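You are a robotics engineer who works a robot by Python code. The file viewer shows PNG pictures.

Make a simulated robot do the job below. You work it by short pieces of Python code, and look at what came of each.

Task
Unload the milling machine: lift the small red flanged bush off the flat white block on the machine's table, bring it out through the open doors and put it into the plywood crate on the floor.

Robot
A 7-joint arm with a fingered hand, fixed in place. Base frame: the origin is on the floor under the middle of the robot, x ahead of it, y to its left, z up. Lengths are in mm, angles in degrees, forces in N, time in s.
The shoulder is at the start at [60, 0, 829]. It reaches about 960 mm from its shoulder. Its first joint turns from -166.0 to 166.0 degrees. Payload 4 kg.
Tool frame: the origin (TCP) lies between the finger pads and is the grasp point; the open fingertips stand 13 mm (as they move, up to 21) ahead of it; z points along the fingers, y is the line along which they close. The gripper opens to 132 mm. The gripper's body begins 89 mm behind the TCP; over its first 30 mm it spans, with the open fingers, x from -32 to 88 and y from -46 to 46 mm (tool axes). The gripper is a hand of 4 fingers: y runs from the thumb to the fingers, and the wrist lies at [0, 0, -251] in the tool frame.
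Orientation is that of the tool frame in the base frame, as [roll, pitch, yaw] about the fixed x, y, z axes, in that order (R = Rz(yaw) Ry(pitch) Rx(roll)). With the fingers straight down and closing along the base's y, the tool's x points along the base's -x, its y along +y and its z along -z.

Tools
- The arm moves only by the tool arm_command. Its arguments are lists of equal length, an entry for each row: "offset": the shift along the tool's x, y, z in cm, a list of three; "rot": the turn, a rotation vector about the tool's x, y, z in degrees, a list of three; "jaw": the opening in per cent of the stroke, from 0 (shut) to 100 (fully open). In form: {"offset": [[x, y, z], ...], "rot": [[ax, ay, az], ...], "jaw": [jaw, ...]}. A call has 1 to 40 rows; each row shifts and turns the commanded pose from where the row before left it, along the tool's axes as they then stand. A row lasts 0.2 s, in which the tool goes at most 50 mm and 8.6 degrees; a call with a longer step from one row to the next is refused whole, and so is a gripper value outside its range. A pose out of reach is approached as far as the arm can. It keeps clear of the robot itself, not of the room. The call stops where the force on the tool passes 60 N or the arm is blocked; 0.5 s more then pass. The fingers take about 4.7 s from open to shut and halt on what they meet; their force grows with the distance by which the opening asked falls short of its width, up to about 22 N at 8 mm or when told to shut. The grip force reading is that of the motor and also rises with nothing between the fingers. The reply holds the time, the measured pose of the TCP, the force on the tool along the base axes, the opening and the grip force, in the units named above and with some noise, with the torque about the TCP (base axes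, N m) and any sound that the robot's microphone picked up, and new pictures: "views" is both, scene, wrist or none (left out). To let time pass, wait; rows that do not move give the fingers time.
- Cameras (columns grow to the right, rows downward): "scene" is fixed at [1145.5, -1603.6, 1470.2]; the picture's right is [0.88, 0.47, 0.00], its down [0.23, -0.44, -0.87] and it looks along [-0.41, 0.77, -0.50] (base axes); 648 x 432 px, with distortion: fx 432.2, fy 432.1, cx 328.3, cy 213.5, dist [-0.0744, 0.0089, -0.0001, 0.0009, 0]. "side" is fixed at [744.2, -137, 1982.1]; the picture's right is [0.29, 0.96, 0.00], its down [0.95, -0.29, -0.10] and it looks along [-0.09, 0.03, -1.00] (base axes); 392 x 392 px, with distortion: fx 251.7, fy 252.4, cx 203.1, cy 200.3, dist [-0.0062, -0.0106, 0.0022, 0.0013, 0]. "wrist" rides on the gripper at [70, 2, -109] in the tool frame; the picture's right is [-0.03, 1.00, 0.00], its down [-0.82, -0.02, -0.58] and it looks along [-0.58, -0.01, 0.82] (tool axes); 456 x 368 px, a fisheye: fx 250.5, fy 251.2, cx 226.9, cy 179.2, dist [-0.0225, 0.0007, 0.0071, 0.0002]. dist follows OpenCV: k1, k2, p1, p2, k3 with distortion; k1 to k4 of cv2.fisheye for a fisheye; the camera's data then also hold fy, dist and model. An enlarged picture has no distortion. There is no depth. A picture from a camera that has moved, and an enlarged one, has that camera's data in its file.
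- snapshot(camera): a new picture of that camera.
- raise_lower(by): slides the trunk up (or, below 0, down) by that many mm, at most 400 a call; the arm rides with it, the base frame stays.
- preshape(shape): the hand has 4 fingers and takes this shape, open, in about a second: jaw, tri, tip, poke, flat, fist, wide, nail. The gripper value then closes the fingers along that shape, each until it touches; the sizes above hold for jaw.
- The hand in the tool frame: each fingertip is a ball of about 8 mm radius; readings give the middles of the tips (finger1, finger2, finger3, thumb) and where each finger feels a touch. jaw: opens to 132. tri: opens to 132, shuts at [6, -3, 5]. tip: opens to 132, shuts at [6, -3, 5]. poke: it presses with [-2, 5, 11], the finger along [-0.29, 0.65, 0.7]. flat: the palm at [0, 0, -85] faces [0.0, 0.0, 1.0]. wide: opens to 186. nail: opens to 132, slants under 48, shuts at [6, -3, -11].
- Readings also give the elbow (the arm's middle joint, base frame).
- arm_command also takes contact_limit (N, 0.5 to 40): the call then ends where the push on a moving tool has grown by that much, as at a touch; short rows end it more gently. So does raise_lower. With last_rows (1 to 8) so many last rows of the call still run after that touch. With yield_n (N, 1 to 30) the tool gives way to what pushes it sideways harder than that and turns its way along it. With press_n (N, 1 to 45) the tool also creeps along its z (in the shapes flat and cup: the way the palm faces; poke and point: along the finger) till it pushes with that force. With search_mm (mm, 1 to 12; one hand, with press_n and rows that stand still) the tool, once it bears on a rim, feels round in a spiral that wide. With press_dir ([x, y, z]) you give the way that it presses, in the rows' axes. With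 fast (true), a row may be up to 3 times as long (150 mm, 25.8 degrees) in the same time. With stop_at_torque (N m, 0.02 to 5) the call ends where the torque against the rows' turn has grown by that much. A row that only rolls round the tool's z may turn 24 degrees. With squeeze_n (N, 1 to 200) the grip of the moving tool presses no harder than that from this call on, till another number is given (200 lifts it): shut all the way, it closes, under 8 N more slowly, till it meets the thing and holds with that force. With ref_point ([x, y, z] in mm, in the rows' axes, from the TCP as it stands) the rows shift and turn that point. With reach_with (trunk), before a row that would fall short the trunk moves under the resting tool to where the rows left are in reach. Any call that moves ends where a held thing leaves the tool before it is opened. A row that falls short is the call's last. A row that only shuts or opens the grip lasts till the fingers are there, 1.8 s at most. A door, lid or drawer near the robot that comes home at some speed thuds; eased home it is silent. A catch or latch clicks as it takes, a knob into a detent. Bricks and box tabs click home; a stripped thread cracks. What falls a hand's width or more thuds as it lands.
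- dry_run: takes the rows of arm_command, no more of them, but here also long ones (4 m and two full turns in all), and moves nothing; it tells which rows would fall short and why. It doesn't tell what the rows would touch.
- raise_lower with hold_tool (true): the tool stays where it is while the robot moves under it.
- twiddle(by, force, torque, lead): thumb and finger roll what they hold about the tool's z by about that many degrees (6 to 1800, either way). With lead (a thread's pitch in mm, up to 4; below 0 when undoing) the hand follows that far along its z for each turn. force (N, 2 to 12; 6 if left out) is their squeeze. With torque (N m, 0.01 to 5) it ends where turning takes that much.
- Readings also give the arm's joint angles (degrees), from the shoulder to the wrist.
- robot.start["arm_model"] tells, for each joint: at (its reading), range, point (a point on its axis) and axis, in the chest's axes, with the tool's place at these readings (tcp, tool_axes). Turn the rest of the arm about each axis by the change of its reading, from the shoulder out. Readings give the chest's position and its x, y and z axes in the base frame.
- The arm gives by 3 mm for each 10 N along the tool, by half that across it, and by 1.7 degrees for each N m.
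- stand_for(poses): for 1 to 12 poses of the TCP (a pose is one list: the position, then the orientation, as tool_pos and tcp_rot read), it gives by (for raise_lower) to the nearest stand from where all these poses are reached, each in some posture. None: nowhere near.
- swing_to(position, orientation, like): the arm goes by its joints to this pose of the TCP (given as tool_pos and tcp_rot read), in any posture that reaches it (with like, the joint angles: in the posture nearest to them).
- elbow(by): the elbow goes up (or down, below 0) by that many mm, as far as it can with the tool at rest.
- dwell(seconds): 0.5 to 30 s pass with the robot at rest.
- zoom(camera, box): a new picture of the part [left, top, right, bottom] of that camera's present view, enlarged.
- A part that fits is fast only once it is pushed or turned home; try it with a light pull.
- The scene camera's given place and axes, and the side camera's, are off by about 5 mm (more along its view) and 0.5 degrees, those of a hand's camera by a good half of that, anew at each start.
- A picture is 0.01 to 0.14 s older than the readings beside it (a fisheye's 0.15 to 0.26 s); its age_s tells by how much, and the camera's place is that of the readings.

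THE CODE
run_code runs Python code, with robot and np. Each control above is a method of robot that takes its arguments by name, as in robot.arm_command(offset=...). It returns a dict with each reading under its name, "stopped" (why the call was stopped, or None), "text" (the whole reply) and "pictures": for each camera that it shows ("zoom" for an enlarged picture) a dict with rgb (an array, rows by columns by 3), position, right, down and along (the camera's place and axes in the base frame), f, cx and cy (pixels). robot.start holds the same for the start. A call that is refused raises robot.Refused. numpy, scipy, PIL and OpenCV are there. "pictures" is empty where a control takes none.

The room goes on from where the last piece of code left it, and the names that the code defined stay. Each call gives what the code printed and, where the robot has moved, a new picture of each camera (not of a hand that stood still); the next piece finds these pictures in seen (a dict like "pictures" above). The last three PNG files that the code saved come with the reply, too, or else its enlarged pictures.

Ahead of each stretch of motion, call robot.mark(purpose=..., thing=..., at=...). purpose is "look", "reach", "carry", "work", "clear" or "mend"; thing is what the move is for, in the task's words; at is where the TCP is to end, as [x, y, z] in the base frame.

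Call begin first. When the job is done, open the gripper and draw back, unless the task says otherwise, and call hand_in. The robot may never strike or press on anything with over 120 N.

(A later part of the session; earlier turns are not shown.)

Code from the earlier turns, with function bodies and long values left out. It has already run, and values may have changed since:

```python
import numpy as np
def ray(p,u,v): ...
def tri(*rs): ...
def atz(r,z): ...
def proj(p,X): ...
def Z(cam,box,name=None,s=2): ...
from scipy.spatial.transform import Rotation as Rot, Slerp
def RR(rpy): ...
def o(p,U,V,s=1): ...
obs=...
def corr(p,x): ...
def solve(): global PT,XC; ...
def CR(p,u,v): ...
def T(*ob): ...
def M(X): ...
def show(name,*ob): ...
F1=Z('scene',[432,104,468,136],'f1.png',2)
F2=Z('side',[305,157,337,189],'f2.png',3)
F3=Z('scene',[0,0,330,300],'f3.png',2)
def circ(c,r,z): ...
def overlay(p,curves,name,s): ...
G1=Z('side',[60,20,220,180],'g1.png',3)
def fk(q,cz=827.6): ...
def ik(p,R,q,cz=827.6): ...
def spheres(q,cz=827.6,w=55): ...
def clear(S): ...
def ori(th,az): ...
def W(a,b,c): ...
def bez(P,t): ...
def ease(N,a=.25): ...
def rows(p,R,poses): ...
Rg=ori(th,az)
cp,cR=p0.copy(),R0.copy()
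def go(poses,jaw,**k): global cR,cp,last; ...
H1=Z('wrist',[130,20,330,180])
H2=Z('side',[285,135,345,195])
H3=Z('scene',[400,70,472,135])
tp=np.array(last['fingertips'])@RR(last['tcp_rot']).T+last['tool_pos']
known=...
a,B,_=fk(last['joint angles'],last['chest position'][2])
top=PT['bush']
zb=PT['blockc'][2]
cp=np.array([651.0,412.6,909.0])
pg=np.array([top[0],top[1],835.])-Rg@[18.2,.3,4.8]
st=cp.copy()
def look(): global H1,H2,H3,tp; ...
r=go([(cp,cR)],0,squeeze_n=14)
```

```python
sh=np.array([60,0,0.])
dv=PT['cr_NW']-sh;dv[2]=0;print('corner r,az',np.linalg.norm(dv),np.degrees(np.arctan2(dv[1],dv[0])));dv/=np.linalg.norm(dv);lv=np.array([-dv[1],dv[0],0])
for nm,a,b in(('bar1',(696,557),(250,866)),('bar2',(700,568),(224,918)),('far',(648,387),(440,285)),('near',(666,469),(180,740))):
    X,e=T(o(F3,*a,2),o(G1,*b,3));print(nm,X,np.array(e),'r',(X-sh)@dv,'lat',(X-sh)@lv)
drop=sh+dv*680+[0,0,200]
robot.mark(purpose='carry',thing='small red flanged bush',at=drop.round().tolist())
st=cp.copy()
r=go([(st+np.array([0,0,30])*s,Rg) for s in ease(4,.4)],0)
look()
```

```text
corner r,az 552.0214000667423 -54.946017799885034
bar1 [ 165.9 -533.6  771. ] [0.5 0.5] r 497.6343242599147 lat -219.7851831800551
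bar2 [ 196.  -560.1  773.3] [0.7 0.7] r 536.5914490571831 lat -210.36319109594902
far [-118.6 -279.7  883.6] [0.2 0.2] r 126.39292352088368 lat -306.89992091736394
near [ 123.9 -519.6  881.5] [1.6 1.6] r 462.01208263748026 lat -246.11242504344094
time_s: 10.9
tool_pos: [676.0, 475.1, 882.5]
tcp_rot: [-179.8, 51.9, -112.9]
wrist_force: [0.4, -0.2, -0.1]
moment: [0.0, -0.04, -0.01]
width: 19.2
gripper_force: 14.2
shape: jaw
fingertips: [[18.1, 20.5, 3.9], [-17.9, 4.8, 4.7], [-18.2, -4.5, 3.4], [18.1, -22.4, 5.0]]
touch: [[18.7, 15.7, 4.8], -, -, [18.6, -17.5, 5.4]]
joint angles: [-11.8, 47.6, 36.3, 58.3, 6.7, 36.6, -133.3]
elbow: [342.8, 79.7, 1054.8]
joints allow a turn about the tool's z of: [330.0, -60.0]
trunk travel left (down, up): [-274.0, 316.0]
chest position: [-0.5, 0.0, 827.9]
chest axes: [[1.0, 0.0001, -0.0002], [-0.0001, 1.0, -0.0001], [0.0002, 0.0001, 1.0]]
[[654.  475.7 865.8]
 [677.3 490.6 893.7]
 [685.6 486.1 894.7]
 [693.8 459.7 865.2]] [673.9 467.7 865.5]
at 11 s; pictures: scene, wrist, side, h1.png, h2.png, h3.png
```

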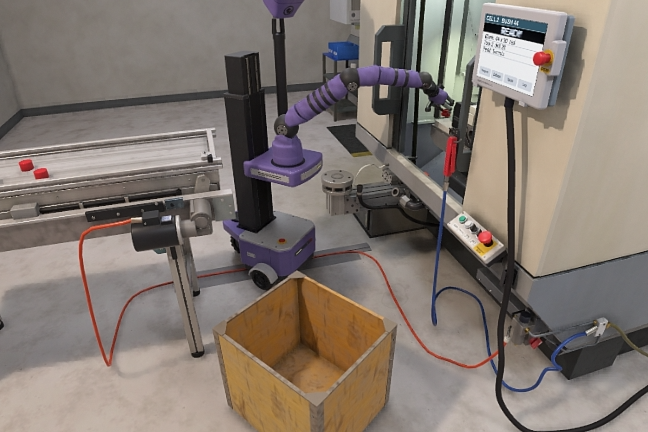

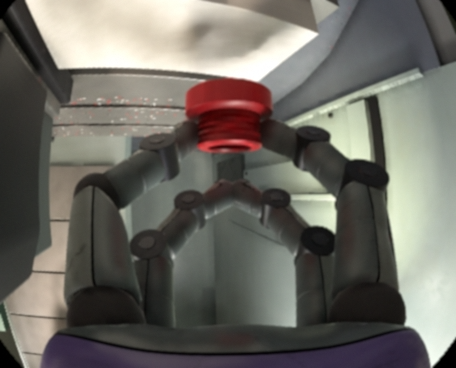

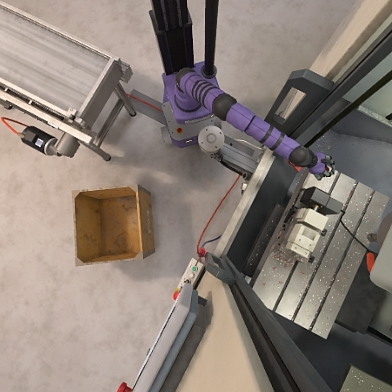

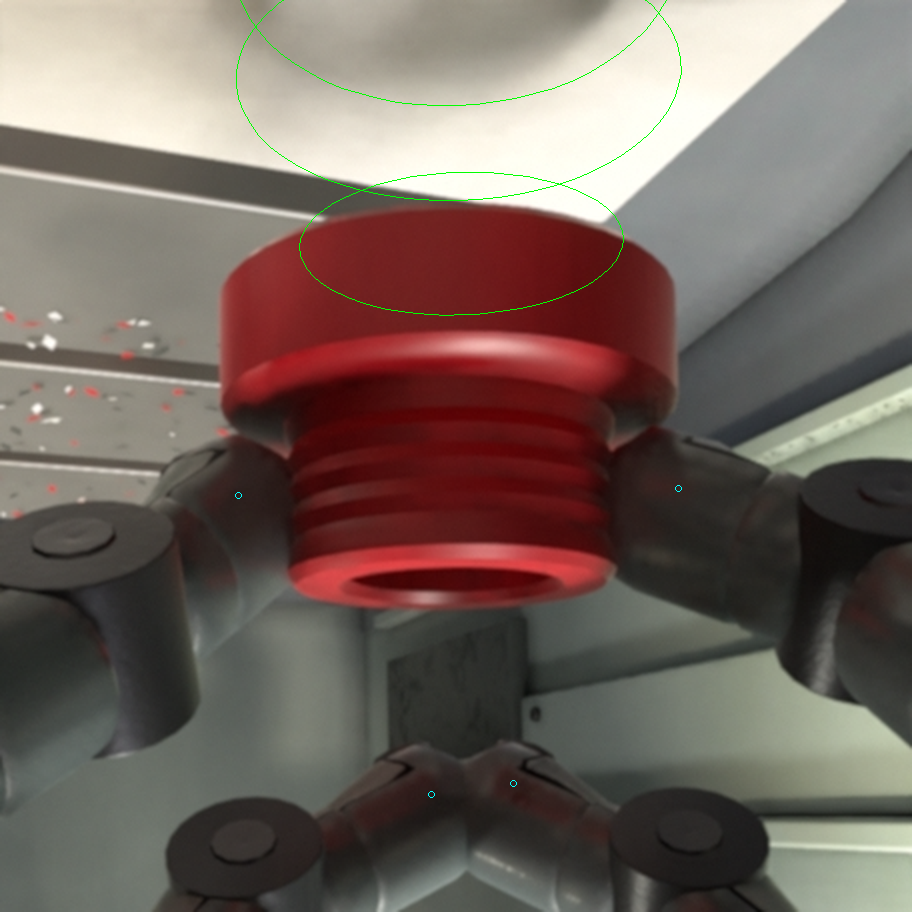

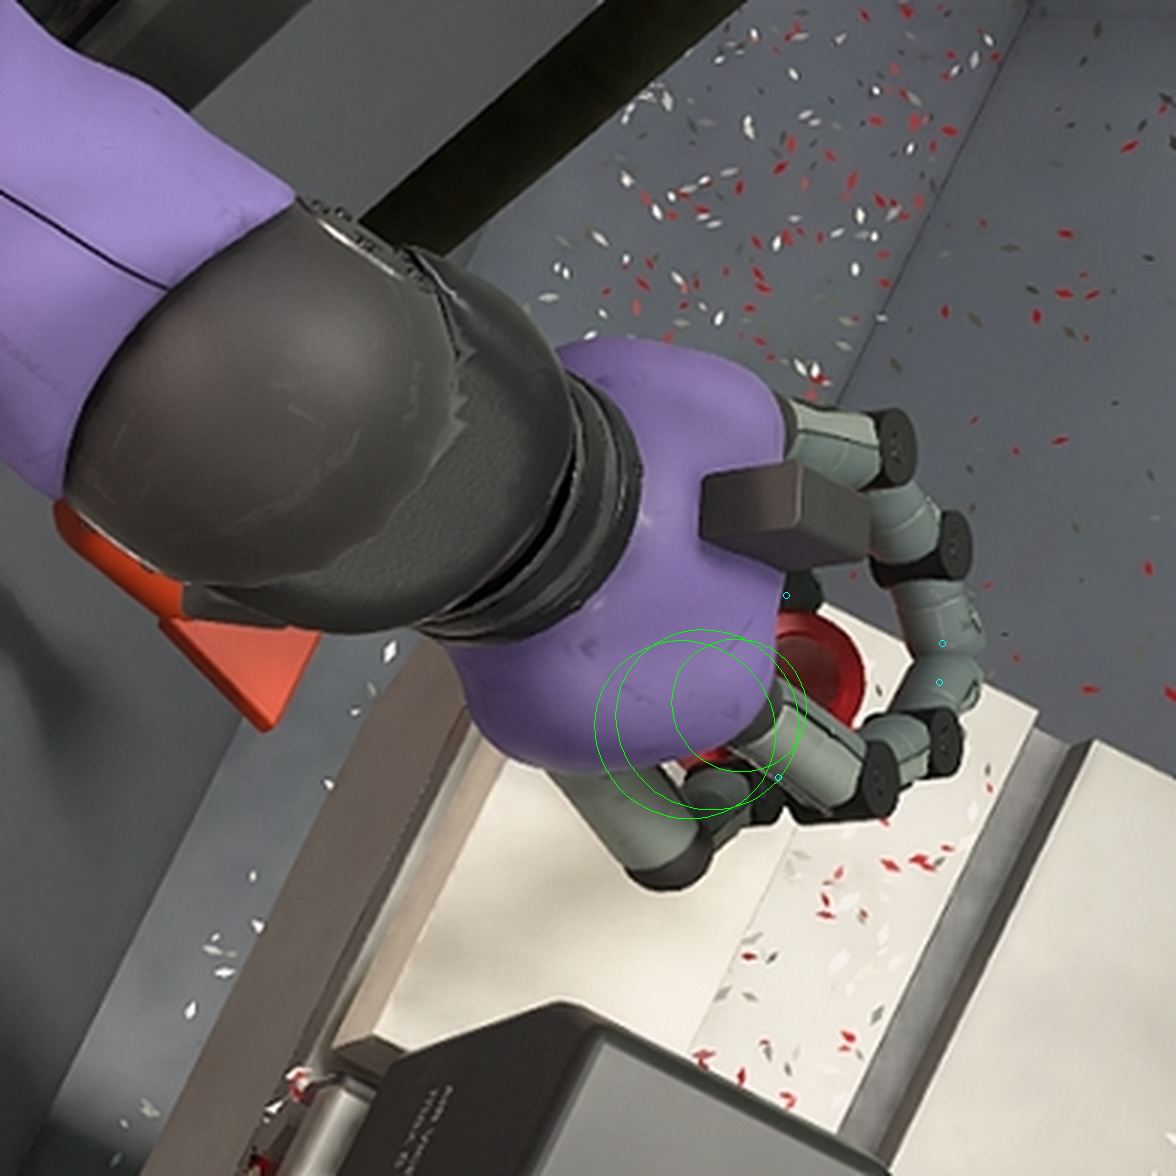

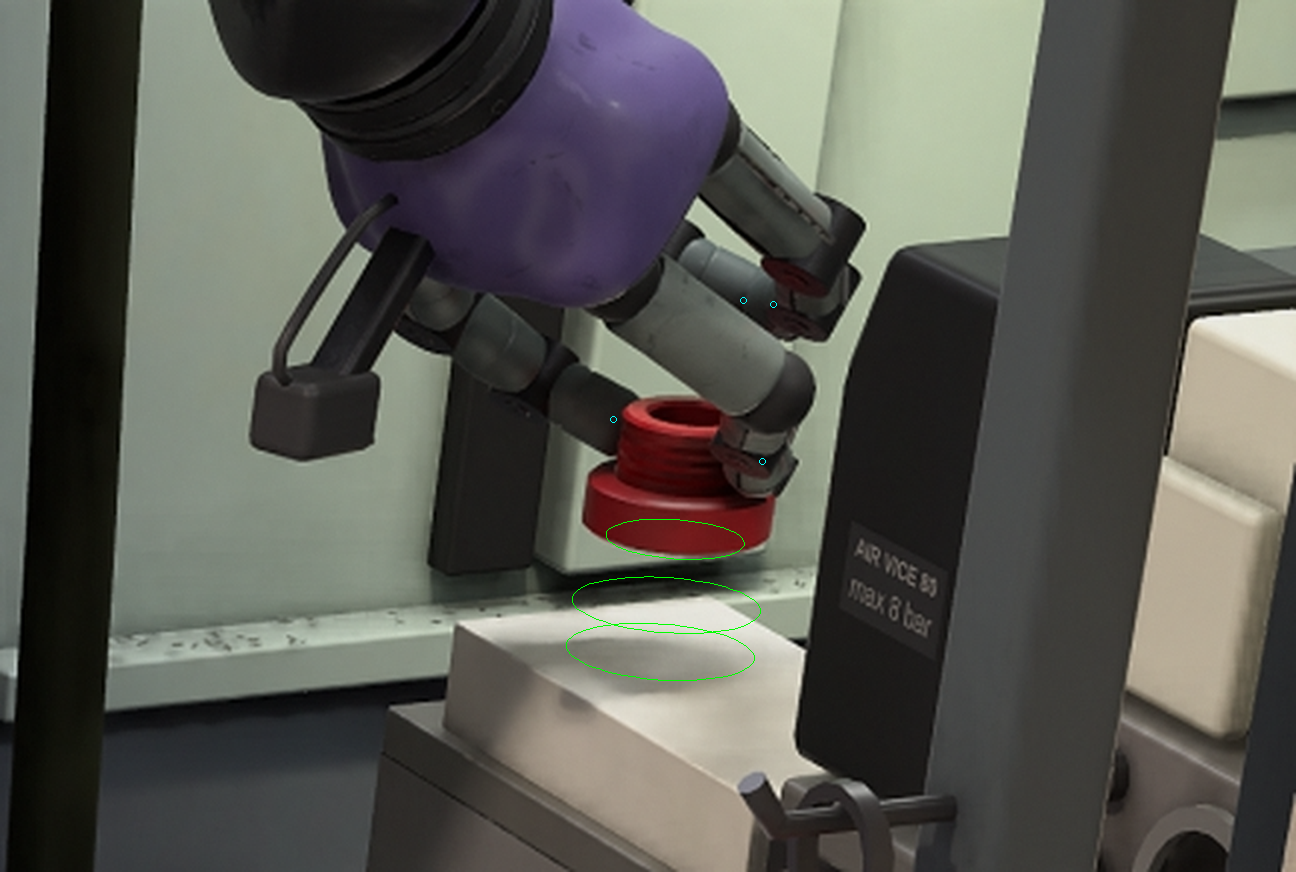

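```python
ce=PT['cr_NE']-PT['cr_NW'];ce[2]=0;LE=np.linalg.norm(ce);ce/=LE;cs=np.array([ce[1],-ce[0],0]);LS=(PT['cr_SW']-PT['cr_NW'])@cs;c0=PT['cr_NW']*[1,1,0]
def Cc(X):return np.array([(X-c0)@ce,(X-c0)@cs,X[2]])
CB=[([0,0,0],[LE,14,424]),([0,0,0],[14,LS,424]),([LE-14,0,0],[LE,LS,424]),([0,LS-14,0],[LE,LS,424])]+[([0,0,420],[a,66-a,424]) for a in range(14,53,3)]
def cclear(S):
    out={}
    for nm,c,r_ in S:
        X=Cc(c);d=min(np.linalg.norm(np.maximum(0,np.maximum(np.array(lo)-X,X-np.array(hi)))) for lo,hi in CB)-r_
        out[nm]=min(out.get(nm,1e9),round(float(d)))
    return out
print(LE,LS)
aza=-55
for rw in(650,660,670,680,690):
  for zw in(420,435,450):
    B=ori(18,aza);a=sh+dv*rw+[0,0,zw]+B[:,2]*251.3
    q,e=ik(a,B,[55,80,0,40,0,50,-89],554);print(rw,zw,a,q,round(e,1),cclear(spheres(q,554)))
B=ori(0,aza)
print(robot.stand_for(poses=[list(sh+dv*650+[0,0,65])+list(Rot.from_matrix(B).as_euler('xyz',degrees=True))])['text'])
```

```text
467.89010351324583 415.8844594713116
650 420 [ 477.9 -595.7  181. ] [ 55.   77.5   0.1  51.3  -0.2  33.2 -89.8] 0.0 {'upper': 242, 'elbow': 197, 'fore': -13, 'wrist': 14, 'palm': 35, 'cam': 11, 'box': 86, 'finger': 39}
650 435 [ 477.9 -595.7  196. ] [ 55.   75.6   0.1  52.7  -0.2  33.8 -89.8] 0.0 {'upper': 252, 'elbow': 207, 'fore': -1, 'wrist': 15, 'palm': 35, 'cam': 11, 'box': 86, 'finger': 39}
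650 450 [ 477.9 -595.7  211. ] [ 55.   73.7   0.1  53.8  -0.2  34.4 -89.8] 0.0 {'upper': 262, 'elbow': 217, 'fore': 10, 'wrist': 19, 'palm': 35, 'cam': 11, 'box': 86, 'finger': 39}
660 420 [ 483.6 -603.9  181. ] [ 55.   79.7   0.1  46.2  -0.2  36.1 -89.8] 0.0 {'upper': 231, 'elbow': 187, 'fore': -9, 'wrist': 22, 'palm': 42, 'cam': 18, 'box': 93, 'finger': 46}
660 435 [ 483.6 -603.9  196. ] [ 55.   77.7   0.1  47.7  -0.2  36.6 -89.8] 0.0 {'upper': 241, 'elbow': 196, 'fore': 3, 'wrist': 23, 'palm': 42, 'cam': 18, 'box': 93, 'finger': 46}
660 450 [ 483.6 -603.9  211. ] [ 55.   75.9   0.1  49.   -0.2  37.1 -89.8] 0.0 {'upper': 251, 'elbow': 206, 'fore': 15, 'wrist': 27, 'palm': 42, 'cam': 18, 'box': 93, 'finger': 46}
670 420 [ 489.4 -612.1  181. ] [ 55.   82.4   0.1  40.1  -0.2  39.5 -89.8] 0.0 {'upper': 219, 'elbow': 175, 'fore': -7, 'wrist': 29, 'palm': 49, 'cam': 25, 'box': 100, 'finger': 53}
670 435 [ 489.4 -612.1  196. ] [ 55.   80.3   0.1  42.   -0.2  39.8 -89.8] 0.0 {'upper': 229, 'elbow': 184, 'fore': 6, 'wrist': 30, 'palm': 49, 'cam': 25, 'box': 100, 'finger': 53}
670 450 [ 489.4 -612.1  211. ] [ 55.   78.3   0.1  43.5  -0.2  40.2 -89.8] 0.0 {'upper': 238, 'elbow': 193, 'fore': 18, 'wrist': 33, 'palm': 49, 'cam': 25, 'box': 100, 'finger': 53}
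680 420 [ 495.1 -620.3  181. ] [ 55.   85.9   0.1  32.4  -0.2  43.7 -89.9] 0.0 {'upper': 204, 'elbow': 162, 'fore': -7, 'wrist': 36, 'palm': 56, 'cam': 32, 'box': 107, 'finger': 60}
680 435 [ 495.1 -620.3  196. ] [ 55.   83.5   0.1  34.9  -0.2  43.6 -89.9] 0.0 {'upper': 214, 'elbow': 170, 'fore': 7, 'wrist': 37, 'palm': 56, 'cam': 32, 'box': 107, 'finger': 59}
680 450 [ 495.1 -620.3  211. ] [ 55.   81.3   0.1  36.8  -0.2  43.9 -89.9] 0.0 {'upper': 224, 'elbow': 179, 'fore': 19, 'wrist': 40, 'palm': 56, 'cam': 32, 'box': 107, 'finger': 59}
690 420 [ 500.8 -628.5  181. ] [ 55.   92.3   0.2  18.5  -0.2  51.2 -89.9] 0.0 {'upper': 181, 'elbow': 145, 'fore': -13, 'wrist': 43, 'palm': 63, 'cam': 39, 'box': 114, 'finger': 66}
690 435 [ 500.8 -628.5  196. ] [ 55.   88.4   0.2  24.1  -0.2  49.5 -89.9] 0.0 {'upper': 194, 'elbow': 154, 'fore': 3, 'wrist': 44, 'palm': 63, 'cam': 39, 'box': 114, 'finger': 66}
690 450 [ 500.8 -628.5  211. ] [ 55.   85.6   0.2  27.5  -0.2  48.9 -89.9] 0.0 {'upper': 205, 'elbow': 162, 'fore': 18, 'wrist': 47, 'palm': 63, 'cam': 39, 'box': 114, 'finger': 66}
by: None
at 11 s; pictures: scene, wrist, side
```

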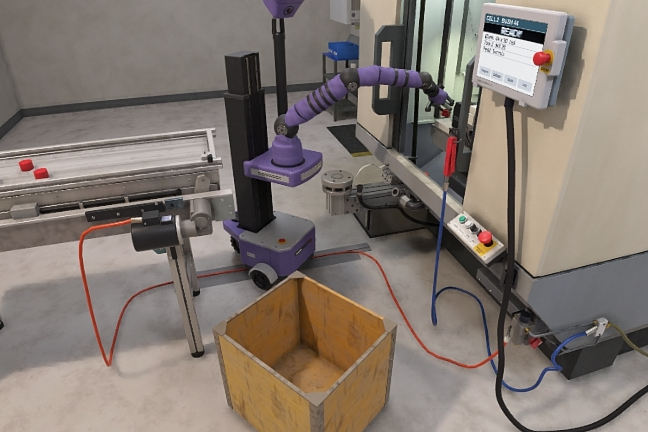

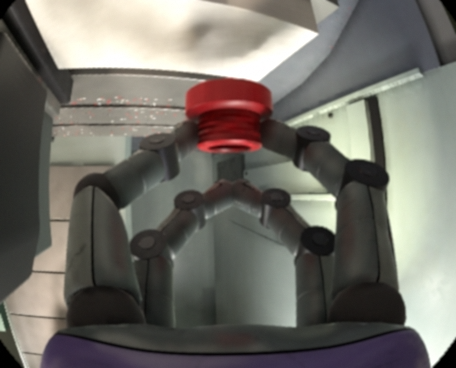

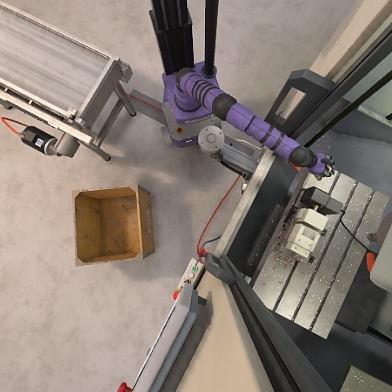

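```python
Rd=ori(15,aza);drop=sh+dv*677+[0,0,446]+Rd[:,2]*251.3;above=drop+[0,0,274]
st=cp.copy();d67=np.array([np.cos(np.radians(67)),np.sin(np.radians(67)),0])
P=[st,st-d67*330+[0,0,50],np.array([540,-200,900.]),above+[0,0,330],above]
ts=np.linspace(0,1,400);pts=np.array([bez(P,t) for t in ts]);L=np.r_[0,np.cumsum(np.linalg.norm(np.diff(pts,axis=0),axis=1))];print(L[-1])
def sm(x):x=np.clip(x,0,1);return x*x*(3-2*x)
carry=[(bez(P,np.interp(s*L[-1],L,ts)),ori(52-37*sm((s-.05)/.7),67-122*sm((s-.03)/.85))) for s in ease(38,.2)]
off,rot=rows(cp,cR,carry);print(np.linalg.norm(off,axis=1).max(),np.linalg.norm(rot,axis=1).max(),drop,above)
q=np.array(last['joint angles']);mn={}
for i,(a,B) in enumerate(carry):
    q,e=ik(a,B,q);S=spheres(q,w=70)+[('bush',a+B@[24,0,10],28)]
    for k,v in clear(S).items():mn[k]=min(mn.get(k,(1e9,'')),v)
    if i%3==1:print(a,q,round(e,1),min(cclear(S).values()))
print(mn)
print(robot.dry_run(offset=off,rot=rot,jaw=[0]*len(off))['text'])
```

```text
1302.6135414265996
4.281838044152931 7.517871473449282 [ 486.1 -607.5  203.3] [ 486.1 -607.5  477.3]
[672.5 465.8 883.9] [  -9.9   46.4   37.4   61.1    7.5   35.8 -134.3] 0.0 632
[651.6 411.  891.5] [   0.8   39.7   43.    74.5   11.3   32.4 -139.3] 0.0 632
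[619.3 306.4 900.4] [  20.1   28.9   51.4   92.4   18.7   29.6 -145.4] 0.0 632
[590.  181.4 902.7] [  40.4   15.6   55.7  105.4   27.2   31.4 -147.9] 0.0 632
[567.3  55.1 896.6] [  51.6    4.8   50.4  111.2   28.7   36.  -142.4] 0.0 632
[548.9 -71.1 881.6] [  55.1    4.    42.5  110.5   14.8   39.  -123.1] 0.0 565
[ 533.2 -196.   856.4] [  54.9   11.1   33.8  104.4   -1.9   43.3 -101. ] 0.0 472
[ 519.3 -317.8  818.2] [ 53.9  22.2  24.3  93.8 -10.9  48.4 -86.8] 0.0 384
[ 506.5 -432.5  762.3] [ 54.8  35.6  17.   80.3 -13.6  50.8 -79.9] 0.0 299
[ 495.4 -530.9  681.2] [ 57.   50.9  12.9  65.7 -14.3  49.8 -78.4] 0.0 215
[ 488.1 -591.8  577. ] [ 58.9  67.4  12.2  50.4 -14.9  48.3 -82.1] 0.0 134
[ 486.3 -606.6  502.6] [ 58.9  77.8  12.   41.5 -15.2  46.8 -83.8] 0.0 91
[ 486.1 -607.5  477.3] [ 58.7  81.2  12.   38.6 -15.3  46.1 -84.2] 0.0 78
{'ldoor': (41, 'finger'), 'lhandle': (87, 'finger'), 'lwall': (113, 'finger'), 'rod': (56, 'finger'), 'sill': (177, 'bush'), 'vice': (22, 'finger'), 'vice2': (77, 'finger'), 'table': (40, 'bush'), 'block': (13, 'bush'), 'rdoor': (288, 'finger'), 'rhandle': (235, 'finger')}
every row is in reach
fingertips at the last pose, as now bent (base frame): [[491.0, -583.0, 469.0], [498.0, -620.0, 479.0], [490.0, -625.0, 479.0], [457.0, -607.0, 468.0]]
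at 11 s; pictures: scene, wrist, side
```

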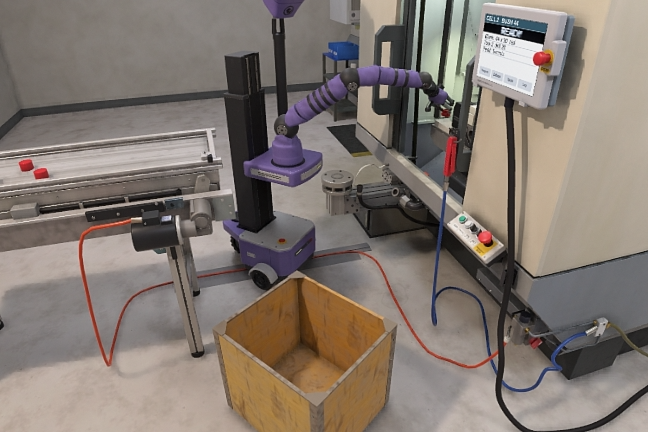

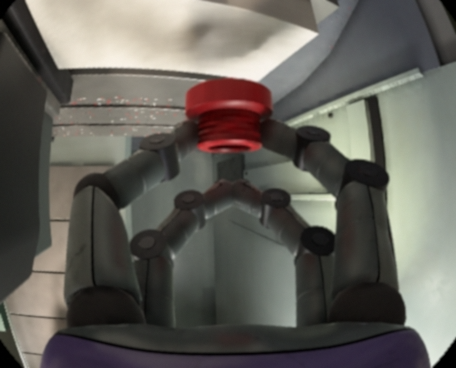

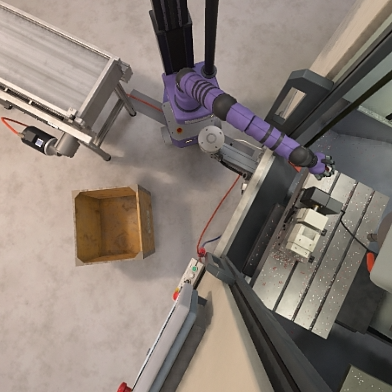

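```python
P[2]=np.array([610,-200,900.])
pts=np.array([bez(P,t) for t in ts]);L=np.r_[0,np.cumsum(np.linalg.norm(np.diff(pts,axis=0),axis=1))]
carry=[(bez(P,np.interp(s*L[-1],L,ts)),ori(52-37*sm((s-.05)/.7),67-122*sm((s-.03)/.85))) for s in ease(38,.2)]
q=np.array(last['joint angles']);mn={}
for a,B in carry:
    q,e=ik(a,B,q)
    for k,v in clear(spheres(q,w=70)).items():mn[k]=min(mn.get(k,(1e9,'')),v)
print(mn);assert min(v[0] for v in mn.values())>18
robot.mark(purpose='carry',thing='small red flanged bush',at=drop.round().tolist())
r=go(carry,0)
for dz in(0,100,150,200,240,274):print(dz,cclear(spheres(r['joint angles'],r['chest position'][2]-dz)))
```

```text
{'ldoor': (43, 'finger'), 'lhandle': (87, 'fore'), 'lwall': (115, 'finger'), 'rod': (56, 'finger'), 'sill': (204, 'finger'), 'vice': (21, 'finger'), 'vice2': (74, 'finger'), 'table': (67, 'finger'), 'block': (40, 'finger'), 'rdoor': (266, 'finger'), 'rhandle': (210, 'finger')}
time_s: 19.0
tool_pos: [484.7, -606.4, 477.2]
tcp_rot: [-179.9, 15.1, 124.9]
wrist_force: [0.3, -0.3, -0.3]
moment: [0.0, 0.01, 0.01]
width: 19.2
gripper_force: 13.8
shape: jaw
fingertips: [[18.1, 20.5, 3.9], [-17.9, 4.8, 4.7], [-18.2, -4.5, 3.4], [18.1, -22.4, 5.0]]
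touch: [[17.8, 14.8, 5.7], -, -, [18.1, -17.3, 4.7]]
joint angles: [56.5, 80.7, 4.6, 39.3, -6.0, 45.1, -87.6]
elbow: [268.0, -309.4, 850.4]
joints allow a turn about the tool's z of: [280.0, -90.0]
trunk travel left (down, up): [-274.0, 316.0]
chest position: [-0.5, -0.2, 828.1]
chest axes: [[1.0, 0.0, -0.0002], [0.0, 1.0, 0.0001], [0.0002, -0.0001, 1.0]]
0 {'upper': 453, 'elbow': 409, 'fore': 262, 'wrist': 163, 'palm': 143, 'cam': 132, 'box': 191, 'finger': 83}
100 {'upper': 364, 'elbow': 319, 'fore': 166, 'wrist': 84, 'palm': 64, 'cam': 42, 'box': 121, 'finger': 53}
150 {'upper': 322, 'elbow': 276, 'fore': 120, 'wrist': 59, 'palm': 48, 'cam': 20, 'box': 103, 'finger': 51}
200 {'upper': 281, 'elbow': 236, 'fore': 77, 'wrist': 50, 'palm': 48, 'cam': 24, 'box': 101, 'finger': 51}
240 {'upper': 251, 'elbow': 206, 'fore': 44, 'wrist': 43, 'palm': 48, 'cam': 24, 'box': 101, 'finger': 51}
274 {'upper': 227, 'elbow': 182, 'fore': 15, 'wrist': 37, 'palm': 48, 'cam': 24, 'box': 101, 'finger': 51}
at 19 s; pictures: scene, wrist, side
```

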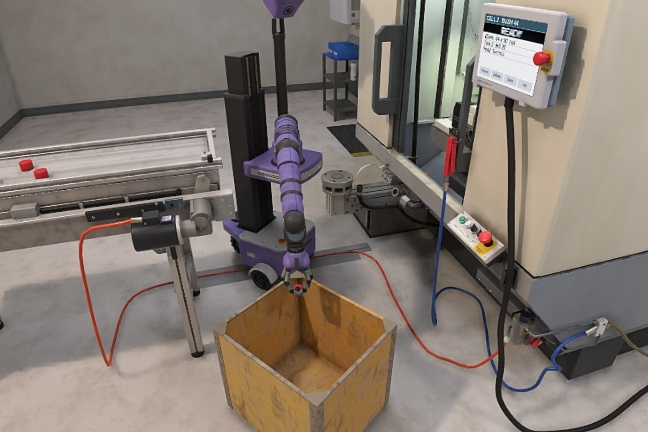

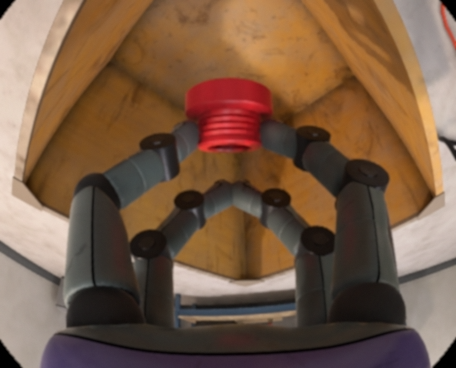

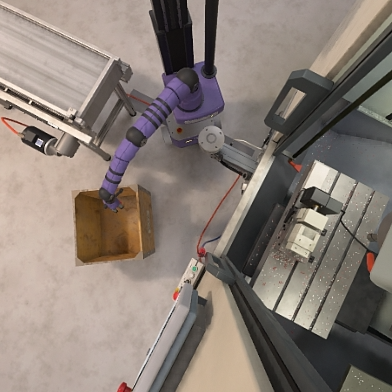

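```python
r=last=robot.raise_lower(by=-240);print(r['text']);cp=cp-[0,0,240]
print(cclear(spheres(r['joint angles'],r['chest position'][2])))
K1=Z('scene',[250,230,358,330],'k1.png',2);K1['cam']='scene'
K2=Z('side',[100,150,180,230],'k2.png',3);K2['cam']='side'
```

```text
time_s: 22.3
tool_pos: [485.9, -608.2, 239.0]
tcp_rot: [-179.9, 15.1, 124.9]
wrist_force: [-0.1, -0.4, -0.4]
moment: [0.03, 0.03, -0.03]
width: 18.7
gripper_force: 14.1
shape: jaw
fingertips: [[18.4, 19.9, 5.3], [-17.9, 4.8, 4.7], [-18.2, -4.5, 3.4], [18.1, -22.4, 5.0]]
touch: [[17.9, 14.9, 5.4], -, -, [17.9, -17.4, 4.1]]
joint angles: [56.9, 81.0, 6.0, 38.8, -7.8, 45.3, -86.9]
elbow: [267.3, -311.4, 609.8]
trunk travel left (down, up): [-34.0, 556.0]
chest position: [0.7, -0.7, 590.2]
chest axes: [[1.0, 0.0, -0.0002], [0.0, 1.0, 0.0001], [0.0002, -0.0001, 1.0]]
{'upper': 251, 'elbow': 206, 'fore': 46, 'wrist': 43, 'palm': 49, 'cam': 25, 'box': 101, 'finger': 52}
at 22 s; pictures: scene, wrist, side, k1.png, k2.png
```

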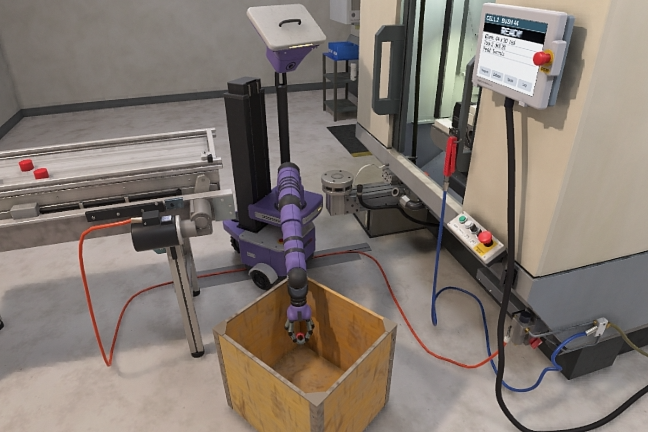

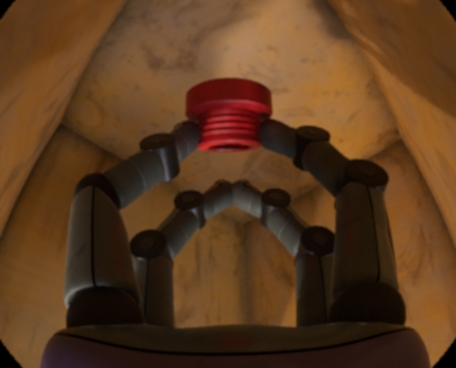

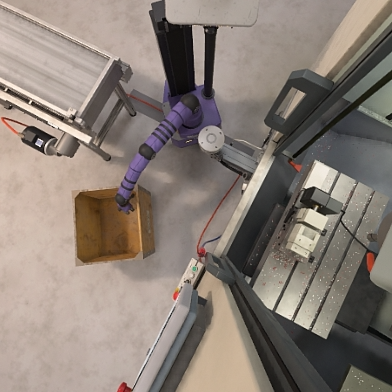

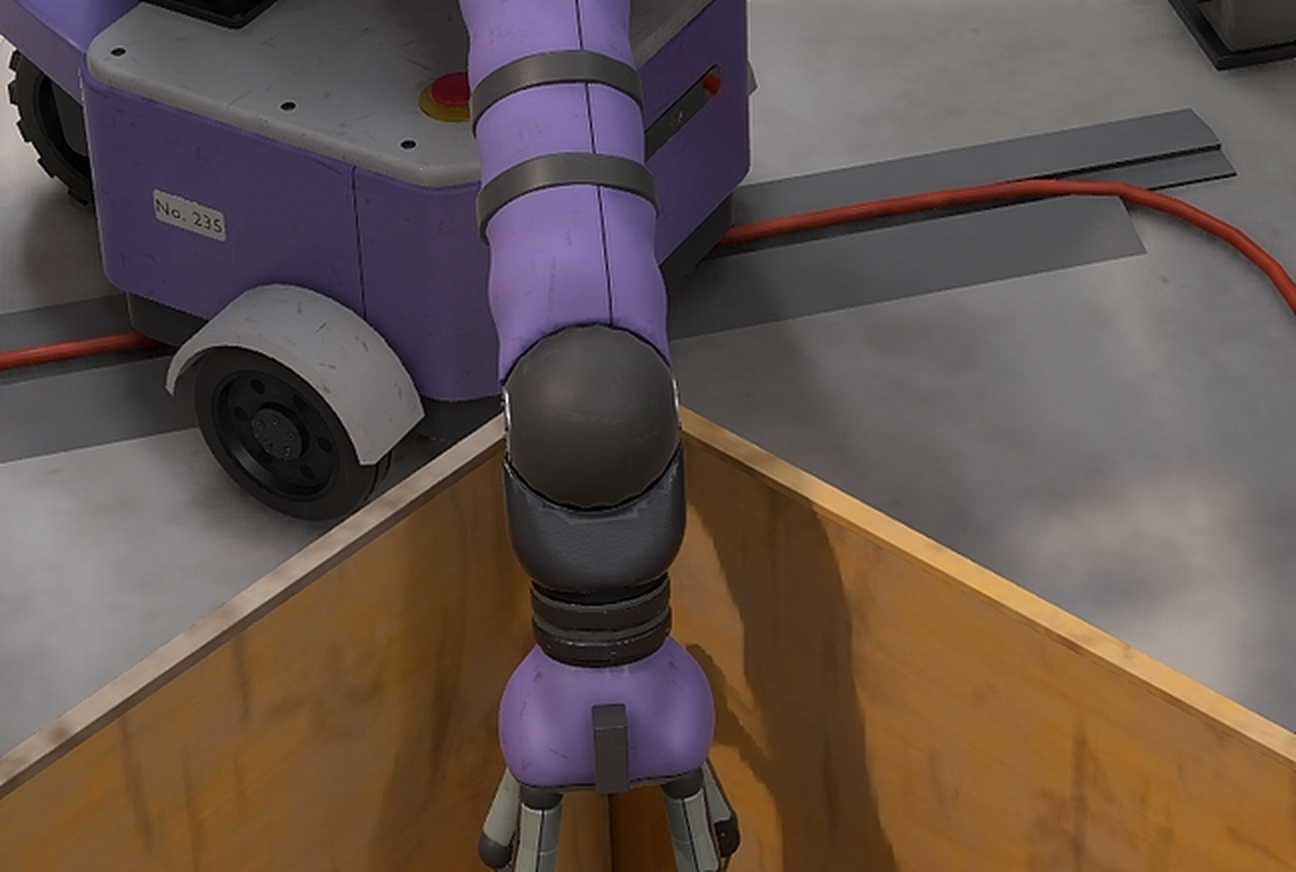

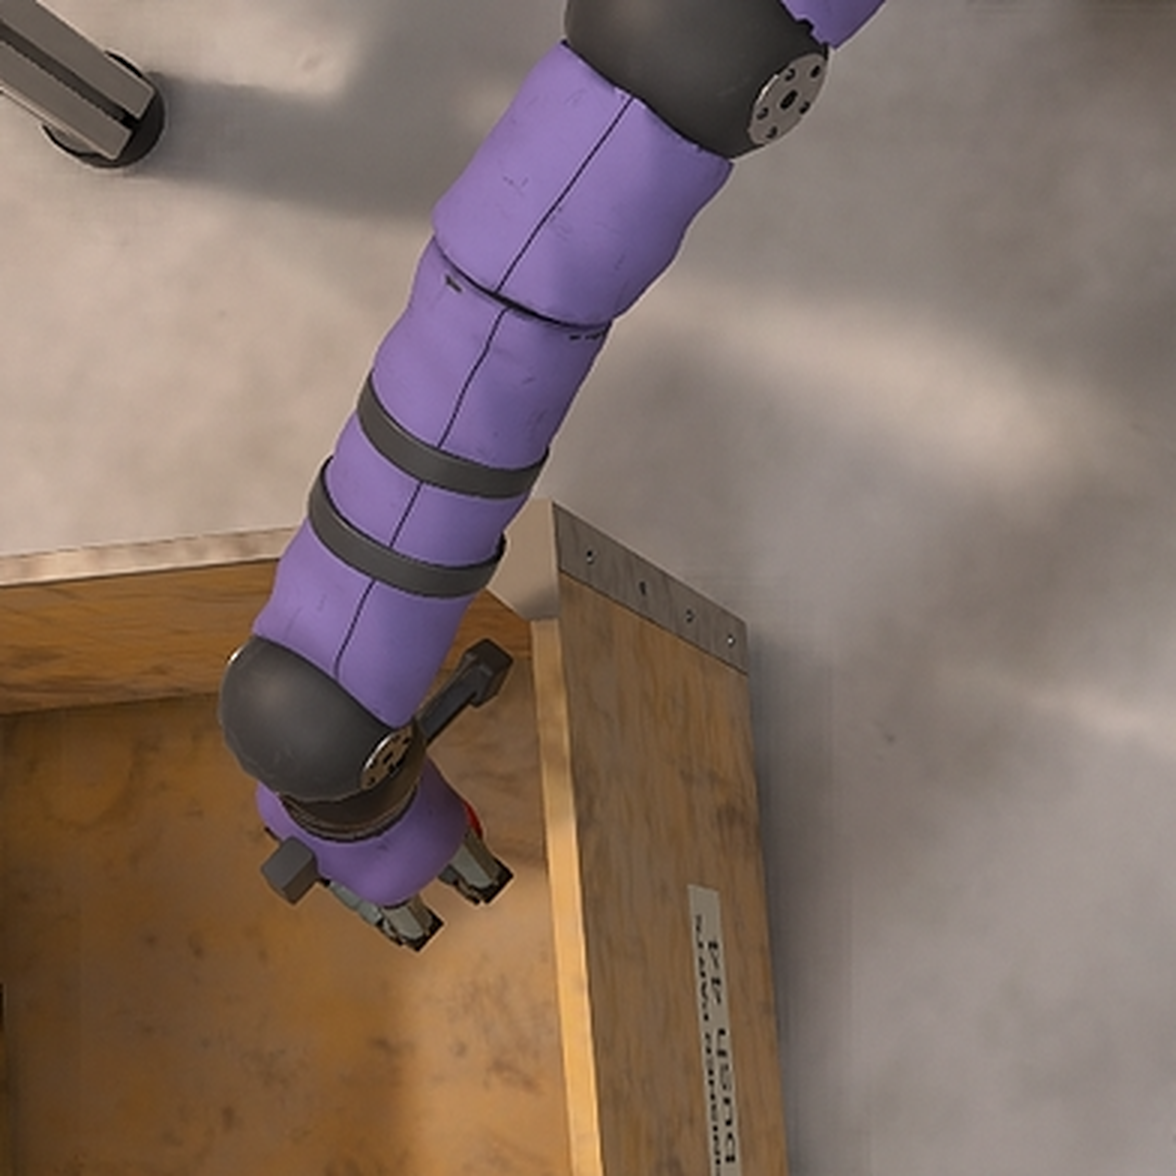

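```python
r=last=robot.raise_lower(by=-34,contact_limit=6);print(r['text']);cp=cp-[0,0,34]
print(cclear(spheres(r['joint angles'],r['chest position'][2])))
w=robot.snapshot(camera='wrist')['pictures']['wrist'];w['cam']='wrist';w['Rt']=RR(r['tcp_rot'])
for z in(30,40,50):print(z,proj(corr(w,XC),[c0+ce*13+cs*(LS-13)+[0,0,z],c0+ce*(LE-13)+cs*13+[0,0,z]]).tolist())
```

```text
time_s: 25.1
tool_pos: [484.7, -608.2, 203.5]
tcp_rot: [-179.9, 15.1, 124.9]
wrist_force: [-0.4, -0.3, 0.5]
moment: [0.04, 0.0, 0.02]
width: 18.7
gripper_force: 14.2
shape: jaw
fingertips: [[18.4, 19.9, 5.3], [-17.9, 4.8, 4.7], [-18.2, -4.5, 3.4], [18.1, -22.4, 5.0]]
touch: [[17.6, 14.9, 4.6], -, -, [17.7, -16.7, 5.4]]
joint angles: [56.9, 80.9, 6.0, 38.9, -7.8, 45.3, -86.9]
elbow: [265.9, -307.8, 578.2]
trunk travel left (down, up): [0.0, 590.0]
chest position: [0.7, -1.1, 556.5]
chest axes: [[1.0, 0.0, -0.0002], [0.0, 1.0, 0.0001], [0.0002, -0.0001, 1.0]]
{'upper': 228, 'elbow': 183, 'fore': 17, 'wrist': 37, 'palm': 49, 'cam': 25, 'box': 101, 'finger': 51}
30 [[51.747562707179696, 133.71650863570537], [405.857035622495, 149.7428851623177]]
40 [[49.0214509116627, 137.93871838165006], [408.30351129709595, 153.85232548126265]]
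50 [[46.25664346214231, 142.3057118063355], [410.77267528610435, 158.07957949447058]]
at 25 s; pictures: scene, wrist, side
```

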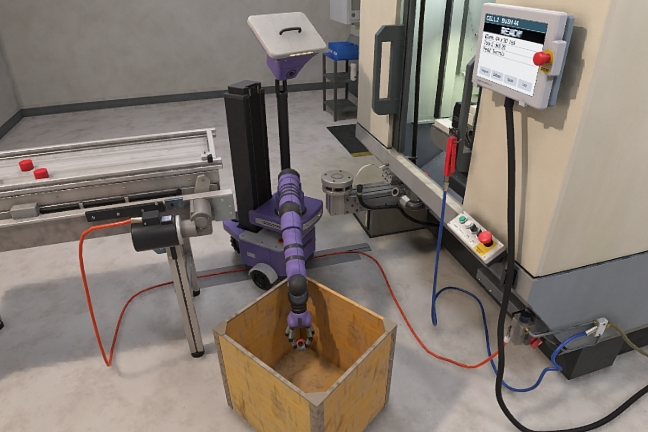

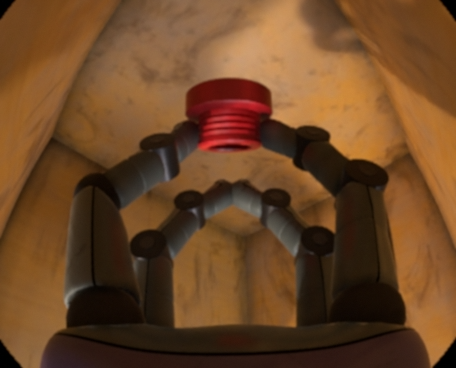

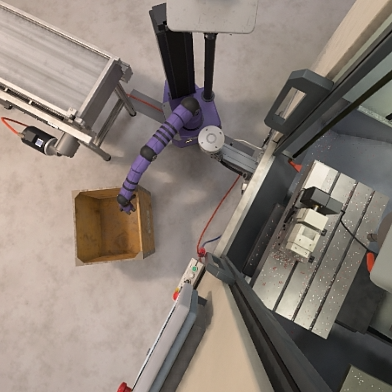

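```python
robot.mark(purpose='clear',thing='small red flanged bush',at=[485,-608,564])
r=go([(cp,cR)],50)
```

```text
time_s: 26.8
tool_pos: [484.7, -608.2, 203.6]
tcp_rot: [-179.9, 15.1, 124.9]
wrist_force: [-0.1, -0.1, -0.3]
mean force: [-0.15, 0.18, 0.06]
moment: [-0.03, 0.07, 0.0]
width: 66.0
gripper_force: 0.0
shape: jaw
fingertips: [[17.8, 41.3, 5.9], [-18.5, 40.4, 5.6], [-17.9, -41.2, 5.1], [18.4, -41.4, 4.7]]
joint angles: [56.9, 80.9, 6.0, 38.9, -7.8, 45.3, -86.9]
elbow: [265.9, -307.8, 578.2]
joints allow a turn about the tool's z of: [280.0, -90.0]
trunk travel left (down, up): [0.0, 590.0]
chest position: [0.7, -1.1, 556.5]
chest axes: [[1.0, 0.0, -0.0002], [0.0, 1.0, 0.0001], [0.0002, -0.0001, 1.0]]
heard: thud
at 27 s; pictures: scene, wrist, side
```

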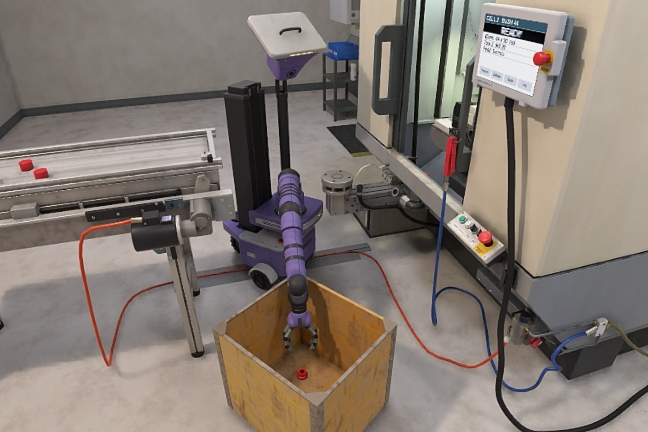

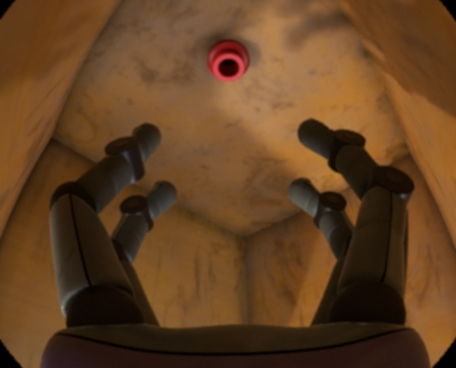

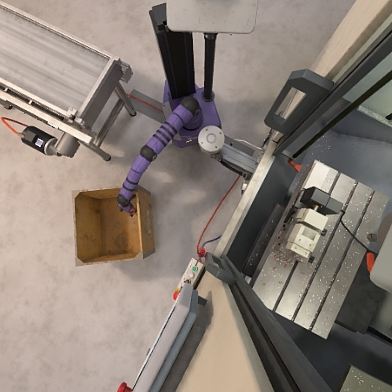

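```python
r=last=robot.raise_lower(by=360);print(r['text'])
N1=Z('scene',[190,260,430,432]);N1['cam']='scene'
overlay(N1,[[PT[k]] for k in PT if k.startswith('cr_')],'n1.png',2)
N2=Z('scene',[330,0,600,270],'n2.png',2)
```

```text
time_s: 31.9
tool_pos: [485.8, -609.0, 562.8]
tcp_rot: [-179.9, 15.1, 124.9]
wrist_force: [-0.1, 0.0, -0.1]
moment: [0.01, -0.01, -0.01]
width: 65.9
gripper_force: 0.0
shape: jaw
fingertips: [[17.8, 41.3, 5.9], [-18.5, 40.4, 5.6], [-17.9, -41.2, 5.1], [18.4, -41.4, 4.7]]
joint angles: [56.9, 80.4, 5.9, 39.4, -7.7, 45.3, -86.9]
elbow: [265.5, -311.1, 940.1]
trunk travel left (down, up): [-360.0, 230.0]
chest position: [0.1, 0.2, 913.1]
chest axes: [[1.0, 0.0, -0.0002], [0.0, 1.0, 0.0001], [0.0002, -0.0001, 1.0]]
at 32 s; pictures: scene, wrist, side, n1.png, n2.png
```

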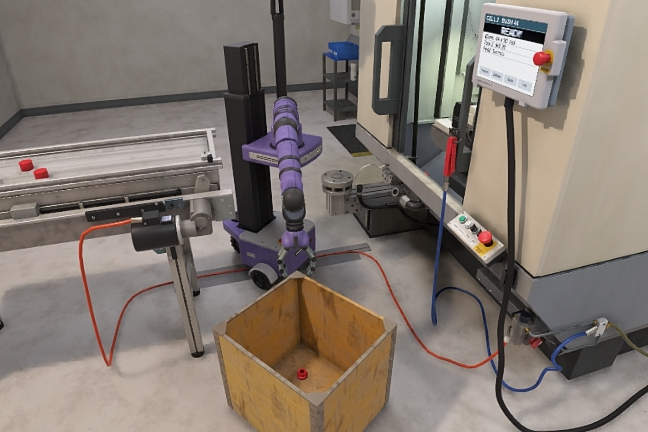

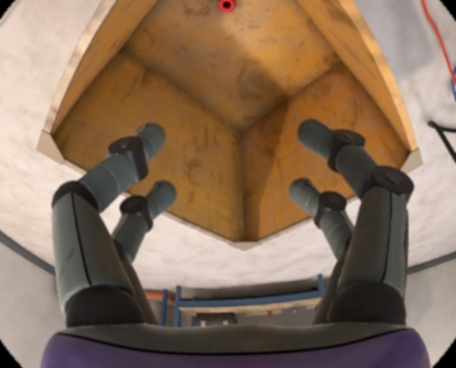

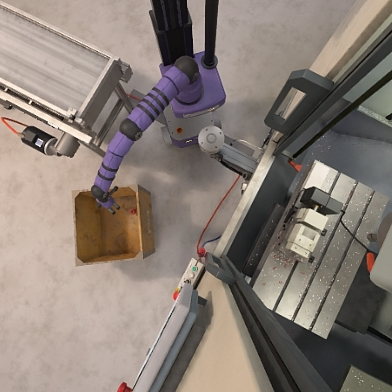

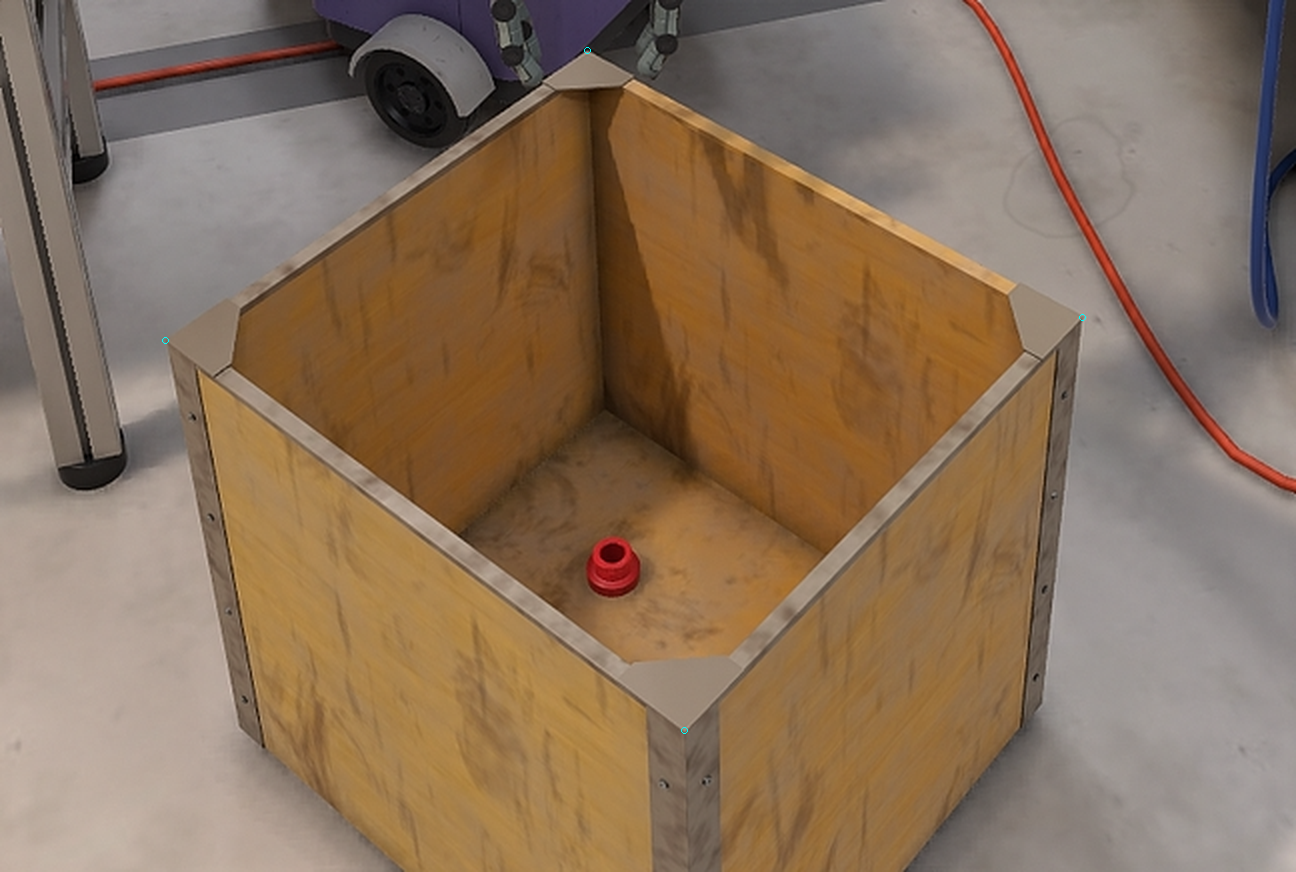

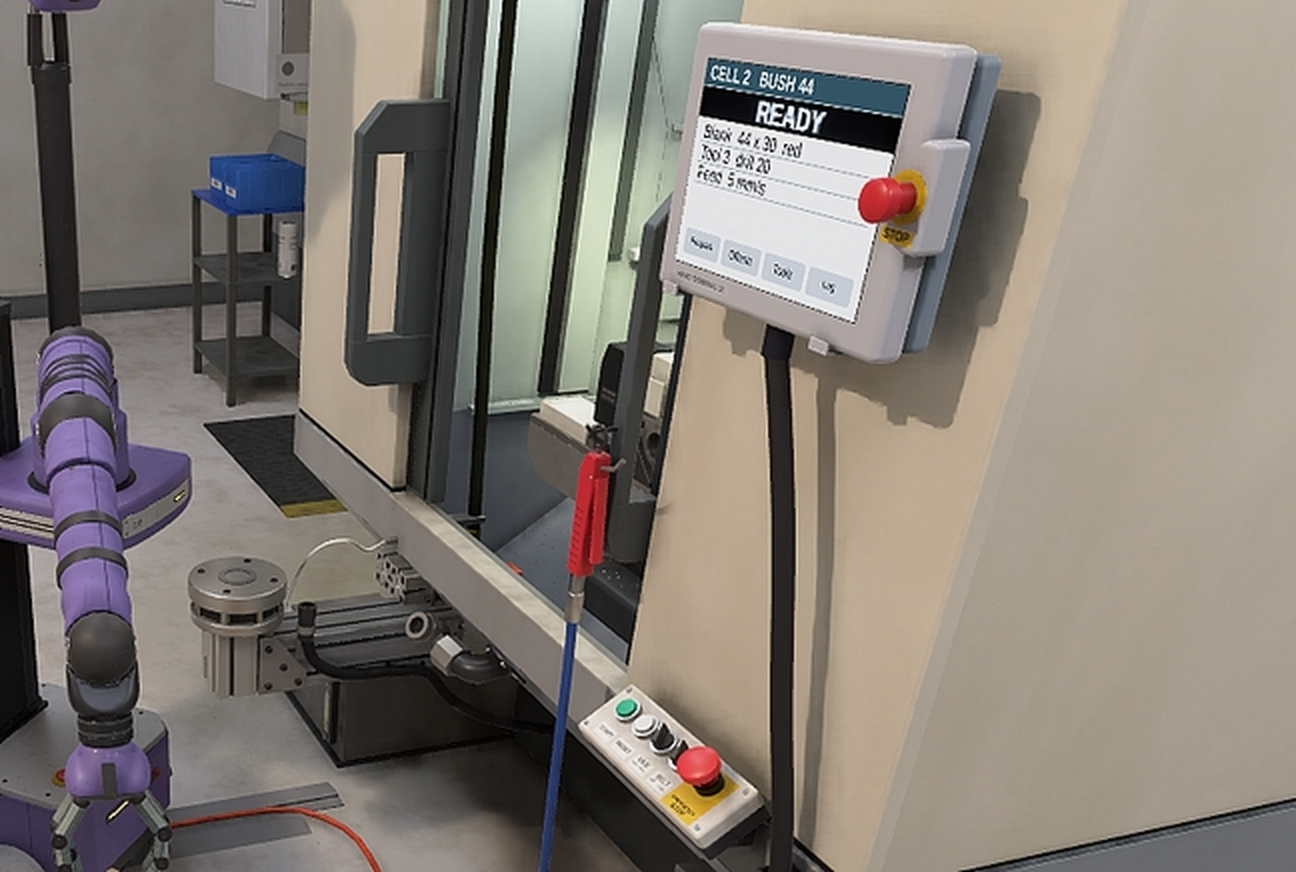

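Request:
hand_in()

```text
Handed in.
```

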